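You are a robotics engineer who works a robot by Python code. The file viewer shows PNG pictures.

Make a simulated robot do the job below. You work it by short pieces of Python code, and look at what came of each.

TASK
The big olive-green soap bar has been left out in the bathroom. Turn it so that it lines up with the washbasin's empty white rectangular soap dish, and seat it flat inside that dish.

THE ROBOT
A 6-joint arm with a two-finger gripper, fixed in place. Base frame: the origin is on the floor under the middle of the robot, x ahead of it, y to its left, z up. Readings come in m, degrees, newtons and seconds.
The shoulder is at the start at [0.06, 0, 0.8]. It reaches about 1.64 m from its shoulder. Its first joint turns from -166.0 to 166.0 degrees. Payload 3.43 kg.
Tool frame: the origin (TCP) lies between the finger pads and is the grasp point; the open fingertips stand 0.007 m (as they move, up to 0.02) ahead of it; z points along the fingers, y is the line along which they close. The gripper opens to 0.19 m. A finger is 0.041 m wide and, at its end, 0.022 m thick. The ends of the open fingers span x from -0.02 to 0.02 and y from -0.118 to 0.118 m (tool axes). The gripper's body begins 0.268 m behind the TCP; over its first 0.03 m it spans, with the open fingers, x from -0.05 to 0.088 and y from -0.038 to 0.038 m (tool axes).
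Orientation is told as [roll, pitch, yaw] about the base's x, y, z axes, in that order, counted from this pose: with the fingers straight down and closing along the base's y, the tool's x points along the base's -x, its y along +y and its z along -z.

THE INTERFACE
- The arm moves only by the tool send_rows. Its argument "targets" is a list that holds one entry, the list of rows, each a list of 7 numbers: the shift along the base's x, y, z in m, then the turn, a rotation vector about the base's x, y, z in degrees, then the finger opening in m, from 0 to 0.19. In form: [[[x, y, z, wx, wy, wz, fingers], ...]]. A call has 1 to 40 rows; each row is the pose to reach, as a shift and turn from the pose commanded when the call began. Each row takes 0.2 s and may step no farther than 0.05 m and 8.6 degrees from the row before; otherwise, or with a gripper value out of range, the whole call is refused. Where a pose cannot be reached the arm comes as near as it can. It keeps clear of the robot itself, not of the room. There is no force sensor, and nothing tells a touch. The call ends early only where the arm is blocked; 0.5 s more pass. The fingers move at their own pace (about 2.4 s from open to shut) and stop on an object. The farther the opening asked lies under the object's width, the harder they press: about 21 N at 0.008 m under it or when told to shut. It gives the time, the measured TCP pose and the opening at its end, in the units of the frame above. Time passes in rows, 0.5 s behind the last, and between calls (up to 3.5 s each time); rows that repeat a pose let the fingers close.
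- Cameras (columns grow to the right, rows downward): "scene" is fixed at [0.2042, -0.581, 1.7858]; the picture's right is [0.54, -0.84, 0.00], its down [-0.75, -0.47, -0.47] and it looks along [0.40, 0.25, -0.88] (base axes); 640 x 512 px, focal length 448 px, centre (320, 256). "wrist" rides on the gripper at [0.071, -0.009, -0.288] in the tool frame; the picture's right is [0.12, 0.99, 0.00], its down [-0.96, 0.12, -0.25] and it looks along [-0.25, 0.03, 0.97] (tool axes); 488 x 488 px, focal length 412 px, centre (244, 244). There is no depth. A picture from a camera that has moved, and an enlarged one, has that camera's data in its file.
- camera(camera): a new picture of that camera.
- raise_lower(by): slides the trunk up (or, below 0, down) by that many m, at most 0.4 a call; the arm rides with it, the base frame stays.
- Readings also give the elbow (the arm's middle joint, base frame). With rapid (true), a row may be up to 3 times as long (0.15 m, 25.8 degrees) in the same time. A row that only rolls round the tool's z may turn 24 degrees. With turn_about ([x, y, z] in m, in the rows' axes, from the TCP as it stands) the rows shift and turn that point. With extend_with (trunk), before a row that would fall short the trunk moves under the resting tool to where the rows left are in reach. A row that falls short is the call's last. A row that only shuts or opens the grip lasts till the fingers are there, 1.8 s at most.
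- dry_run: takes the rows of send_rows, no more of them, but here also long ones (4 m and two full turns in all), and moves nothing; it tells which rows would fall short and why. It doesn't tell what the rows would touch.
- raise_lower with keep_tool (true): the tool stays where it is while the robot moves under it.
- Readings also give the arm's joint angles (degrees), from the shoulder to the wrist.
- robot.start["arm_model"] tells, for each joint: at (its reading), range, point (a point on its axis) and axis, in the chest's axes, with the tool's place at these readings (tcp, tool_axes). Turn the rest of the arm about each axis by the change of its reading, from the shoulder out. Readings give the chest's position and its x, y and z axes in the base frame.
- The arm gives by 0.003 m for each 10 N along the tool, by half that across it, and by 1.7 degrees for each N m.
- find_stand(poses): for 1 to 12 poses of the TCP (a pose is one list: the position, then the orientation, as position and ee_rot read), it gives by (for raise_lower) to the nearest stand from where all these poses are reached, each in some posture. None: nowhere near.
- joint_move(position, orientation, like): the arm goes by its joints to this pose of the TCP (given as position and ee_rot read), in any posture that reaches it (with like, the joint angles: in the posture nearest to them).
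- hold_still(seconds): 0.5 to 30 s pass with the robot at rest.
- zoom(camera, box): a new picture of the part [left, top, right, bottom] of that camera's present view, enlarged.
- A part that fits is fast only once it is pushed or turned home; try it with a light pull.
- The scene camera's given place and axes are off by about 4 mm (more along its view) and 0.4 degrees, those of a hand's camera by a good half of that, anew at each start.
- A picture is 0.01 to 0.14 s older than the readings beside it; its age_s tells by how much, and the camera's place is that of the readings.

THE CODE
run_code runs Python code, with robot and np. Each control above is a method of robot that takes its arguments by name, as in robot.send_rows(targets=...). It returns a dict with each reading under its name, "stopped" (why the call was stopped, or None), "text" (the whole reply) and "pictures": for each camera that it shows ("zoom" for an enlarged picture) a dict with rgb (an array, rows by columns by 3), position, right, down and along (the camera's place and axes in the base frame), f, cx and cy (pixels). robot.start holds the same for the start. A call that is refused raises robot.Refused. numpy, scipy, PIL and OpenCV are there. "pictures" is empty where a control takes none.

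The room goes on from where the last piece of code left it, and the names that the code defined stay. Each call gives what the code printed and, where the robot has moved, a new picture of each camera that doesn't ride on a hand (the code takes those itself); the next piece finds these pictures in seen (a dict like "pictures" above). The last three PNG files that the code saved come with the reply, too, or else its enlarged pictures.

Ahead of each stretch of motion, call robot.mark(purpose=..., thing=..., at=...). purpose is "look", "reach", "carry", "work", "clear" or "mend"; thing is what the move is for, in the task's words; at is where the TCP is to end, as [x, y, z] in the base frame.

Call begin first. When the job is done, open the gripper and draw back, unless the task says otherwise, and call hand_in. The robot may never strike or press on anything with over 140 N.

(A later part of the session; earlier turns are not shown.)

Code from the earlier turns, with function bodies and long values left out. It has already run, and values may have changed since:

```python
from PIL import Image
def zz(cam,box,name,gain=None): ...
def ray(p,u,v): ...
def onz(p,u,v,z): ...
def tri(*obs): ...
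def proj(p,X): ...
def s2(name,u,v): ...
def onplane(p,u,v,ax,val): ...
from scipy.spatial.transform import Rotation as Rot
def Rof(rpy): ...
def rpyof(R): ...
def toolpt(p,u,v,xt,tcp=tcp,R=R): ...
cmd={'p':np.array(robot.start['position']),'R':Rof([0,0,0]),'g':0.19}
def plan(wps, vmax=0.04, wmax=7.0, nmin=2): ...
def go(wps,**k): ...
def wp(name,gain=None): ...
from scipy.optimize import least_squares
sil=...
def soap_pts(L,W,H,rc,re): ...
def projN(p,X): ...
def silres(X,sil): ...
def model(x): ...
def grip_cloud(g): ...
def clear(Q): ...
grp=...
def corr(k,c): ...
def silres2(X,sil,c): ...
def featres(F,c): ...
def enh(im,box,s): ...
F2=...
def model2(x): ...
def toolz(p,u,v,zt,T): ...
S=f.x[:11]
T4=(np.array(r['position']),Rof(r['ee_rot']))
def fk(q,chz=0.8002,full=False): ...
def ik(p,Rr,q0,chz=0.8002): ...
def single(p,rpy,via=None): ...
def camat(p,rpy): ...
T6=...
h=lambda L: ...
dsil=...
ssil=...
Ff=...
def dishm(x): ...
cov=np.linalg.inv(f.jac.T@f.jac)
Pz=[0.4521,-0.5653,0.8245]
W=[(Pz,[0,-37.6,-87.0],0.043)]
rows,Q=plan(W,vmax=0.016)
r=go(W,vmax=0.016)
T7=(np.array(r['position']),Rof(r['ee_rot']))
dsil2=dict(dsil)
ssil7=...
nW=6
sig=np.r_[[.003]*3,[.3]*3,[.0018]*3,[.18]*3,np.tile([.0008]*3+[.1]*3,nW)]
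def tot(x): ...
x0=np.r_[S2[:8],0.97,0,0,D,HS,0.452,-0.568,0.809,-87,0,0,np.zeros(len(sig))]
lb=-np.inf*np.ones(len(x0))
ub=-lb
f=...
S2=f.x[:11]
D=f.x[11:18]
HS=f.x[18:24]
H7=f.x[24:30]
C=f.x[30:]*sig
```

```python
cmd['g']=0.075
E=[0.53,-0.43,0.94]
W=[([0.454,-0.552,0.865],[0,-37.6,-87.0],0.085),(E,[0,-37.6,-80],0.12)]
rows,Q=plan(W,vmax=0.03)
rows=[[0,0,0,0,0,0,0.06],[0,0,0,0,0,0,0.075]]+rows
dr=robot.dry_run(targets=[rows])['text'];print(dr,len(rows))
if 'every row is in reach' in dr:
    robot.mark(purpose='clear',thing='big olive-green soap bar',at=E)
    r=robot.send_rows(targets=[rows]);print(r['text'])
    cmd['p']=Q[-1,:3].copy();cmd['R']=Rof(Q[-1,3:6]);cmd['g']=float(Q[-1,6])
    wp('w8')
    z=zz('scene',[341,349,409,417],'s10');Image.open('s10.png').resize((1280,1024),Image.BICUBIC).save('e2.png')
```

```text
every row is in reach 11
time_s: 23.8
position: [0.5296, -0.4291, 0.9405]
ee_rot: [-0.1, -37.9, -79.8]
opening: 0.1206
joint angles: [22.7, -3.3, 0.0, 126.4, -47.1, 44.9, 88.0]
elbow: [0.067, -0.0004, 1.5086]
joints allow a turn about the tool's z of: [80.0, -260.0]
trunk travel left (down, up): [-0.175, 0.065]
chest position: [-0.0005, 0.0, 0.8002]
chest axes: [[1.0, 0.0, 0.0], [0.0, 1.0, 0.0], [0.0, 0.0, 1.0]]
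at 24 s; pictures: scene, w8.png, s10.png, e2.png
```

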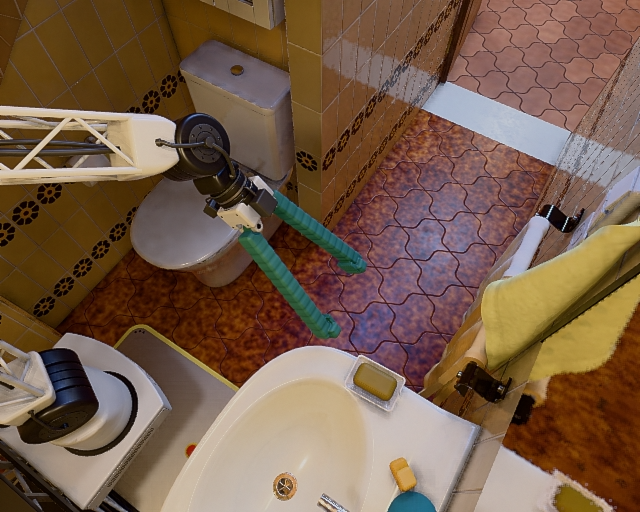

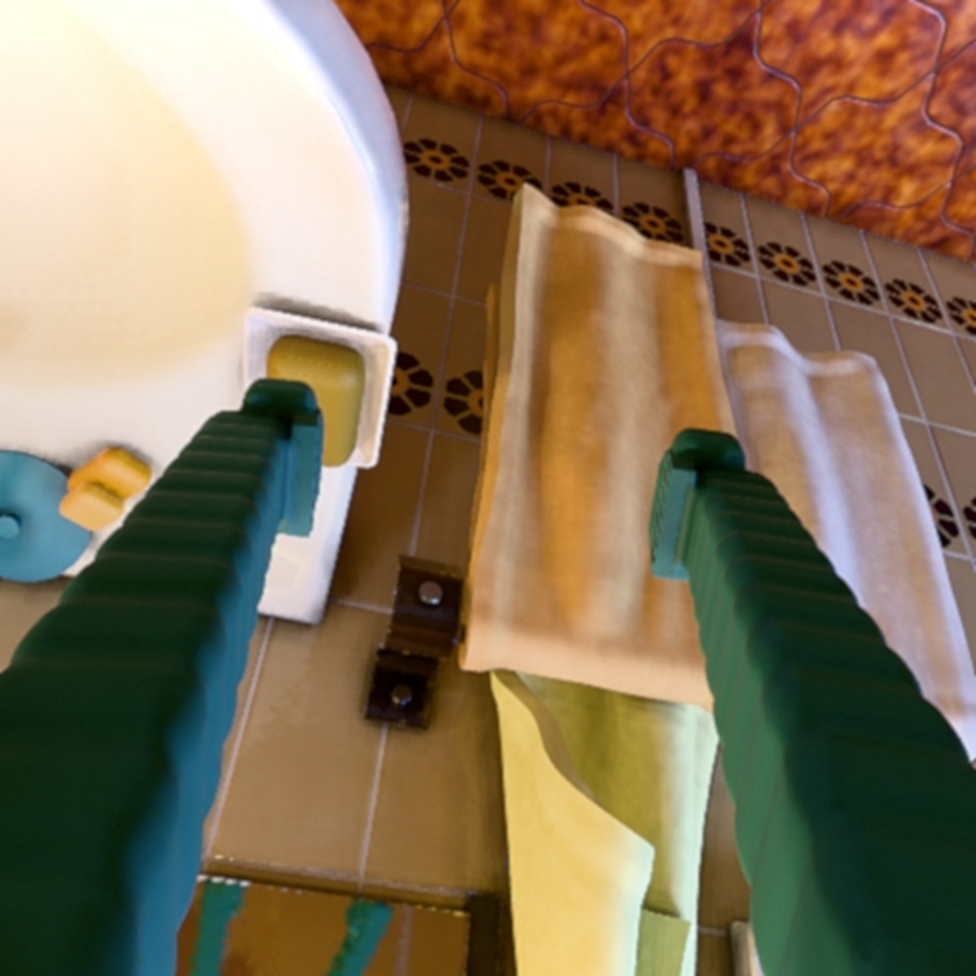

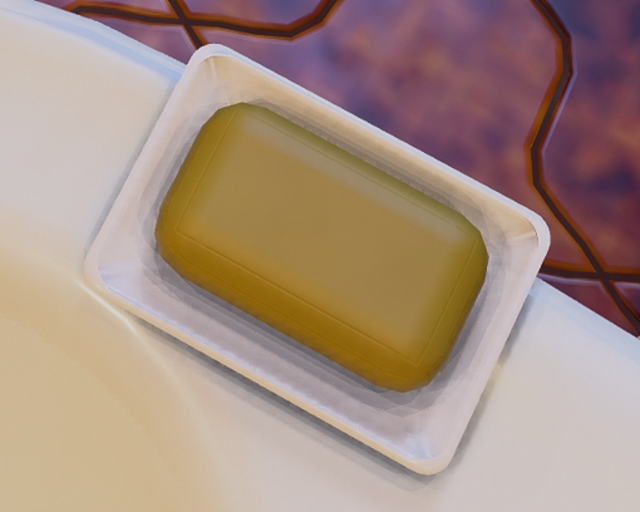

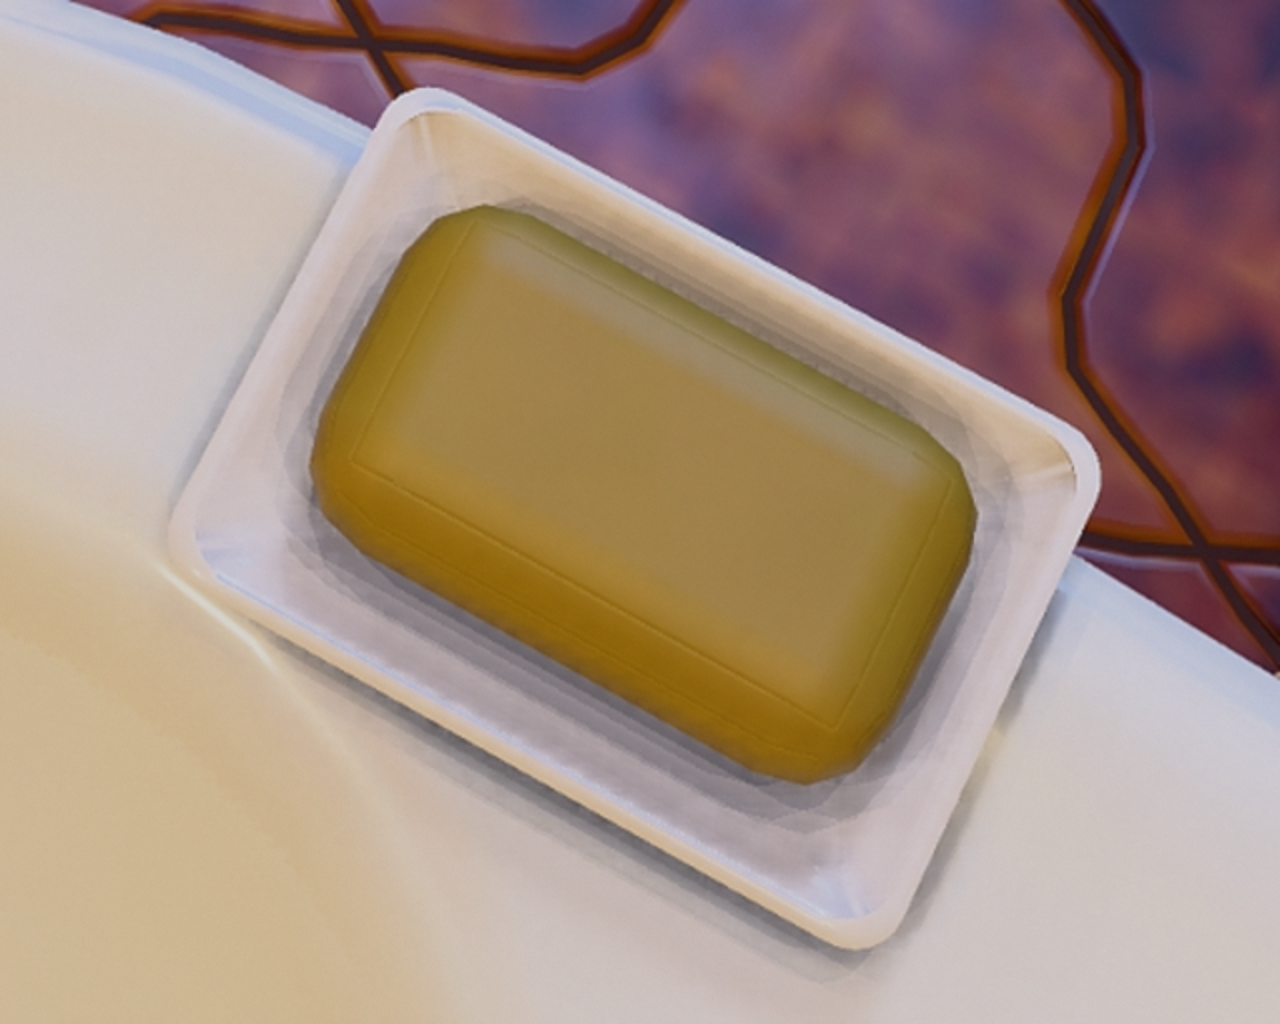

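```python
z=zz('wrist',[112,145,208,241],'w8z');Image.open('w8z.png').resize((976,976),Image.BICUBIC).save('e1.png')
grp['s10']='S'
fs={'s10':h([(485,205),(440,218),(403,255),(325,405),(310,470),(322,515),(360,552),(560,662),(752,770),(805,784),(853,769),(893,722),(972,555),(977,510),(960,465),(918,428),(720,320),(528,216)])}
def e(x):
    s=S2.copy();s[:4]=x[:4];s[9:11]=0
    return np.r_[silres2(model2(s),fs,C)]
f=least_squares(e,[0.451,-0.568,0.805,-87],x_scale=[.003,.003,.003,1]);print(f.x,f.x-D[:4],np.std(f.fun))
# crease corner, known on the soap from the level held pose, as a tilt check
pc=corr('s9',C);Rs=Rot.from_euler('z',H7[3],degrees=True).as_matrix()
for a,b in [((815,710),(835,728)),((918,482),(952,482))]:
    X=onz(pc,a[0]/2,a[1]/2,H7[2]+0.0135);loc=Rs.T@(X-H7[:3])
    Y=Rot.from_euler('z',f.x[3],degrees=True).as_matrix()@loc+f.x[:3]
    print(loc,(onz(corr('s10',C),b[0]/2,b[1]/2,Y[2])-Y)*1000)
```

```text
[  0.4519  -0.5676   0.8052 -86.9678] [ 0.0004  0.0003  0.0074 -0.1552] 0.1414476236096726
[ 0.038  -0.02    0.0135] [0.4354 0.4018 0.    ]
[0.0373 0.0189 0.0135] [ 0.1758 -0.3511  0.    ]
at 24 s; pictures: w8z.png, e1.png
```

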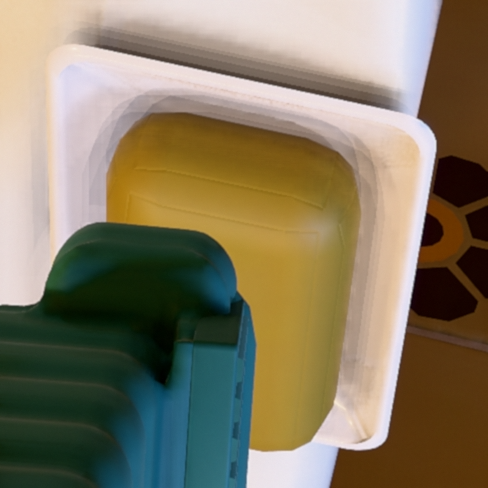

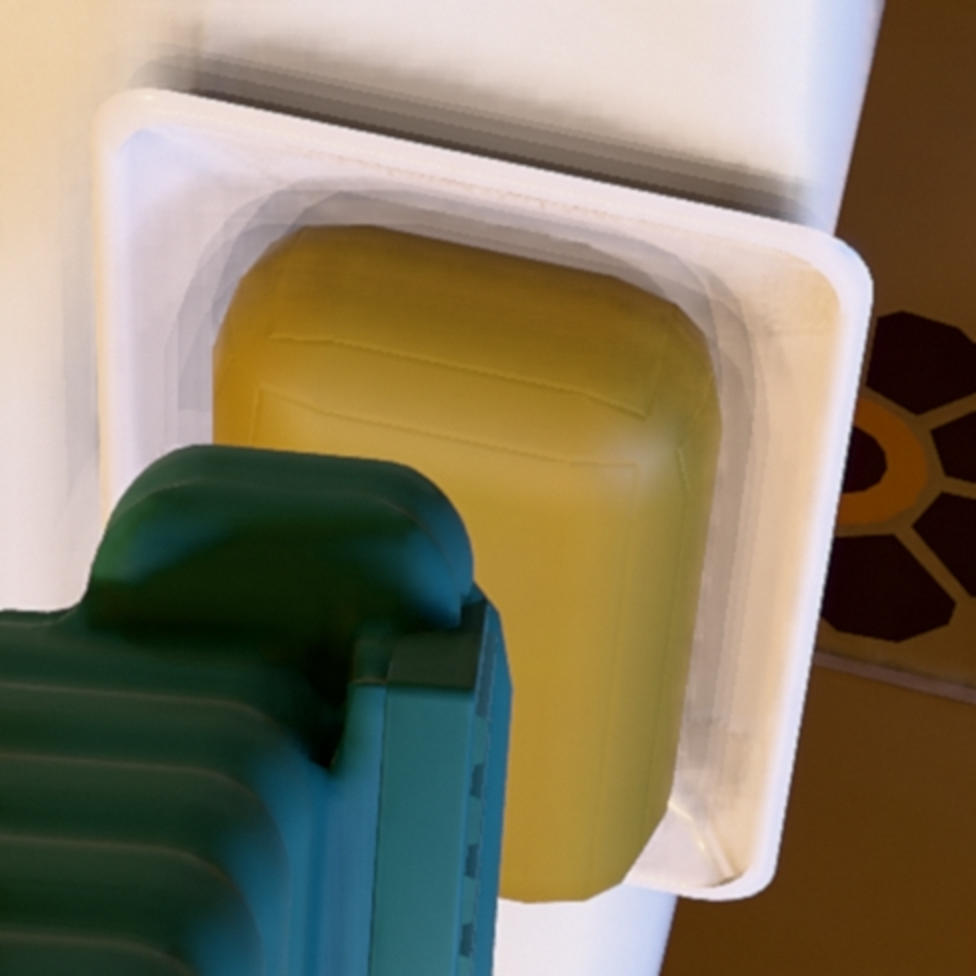

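Request:
hand_in()

```text
Handed in.
```

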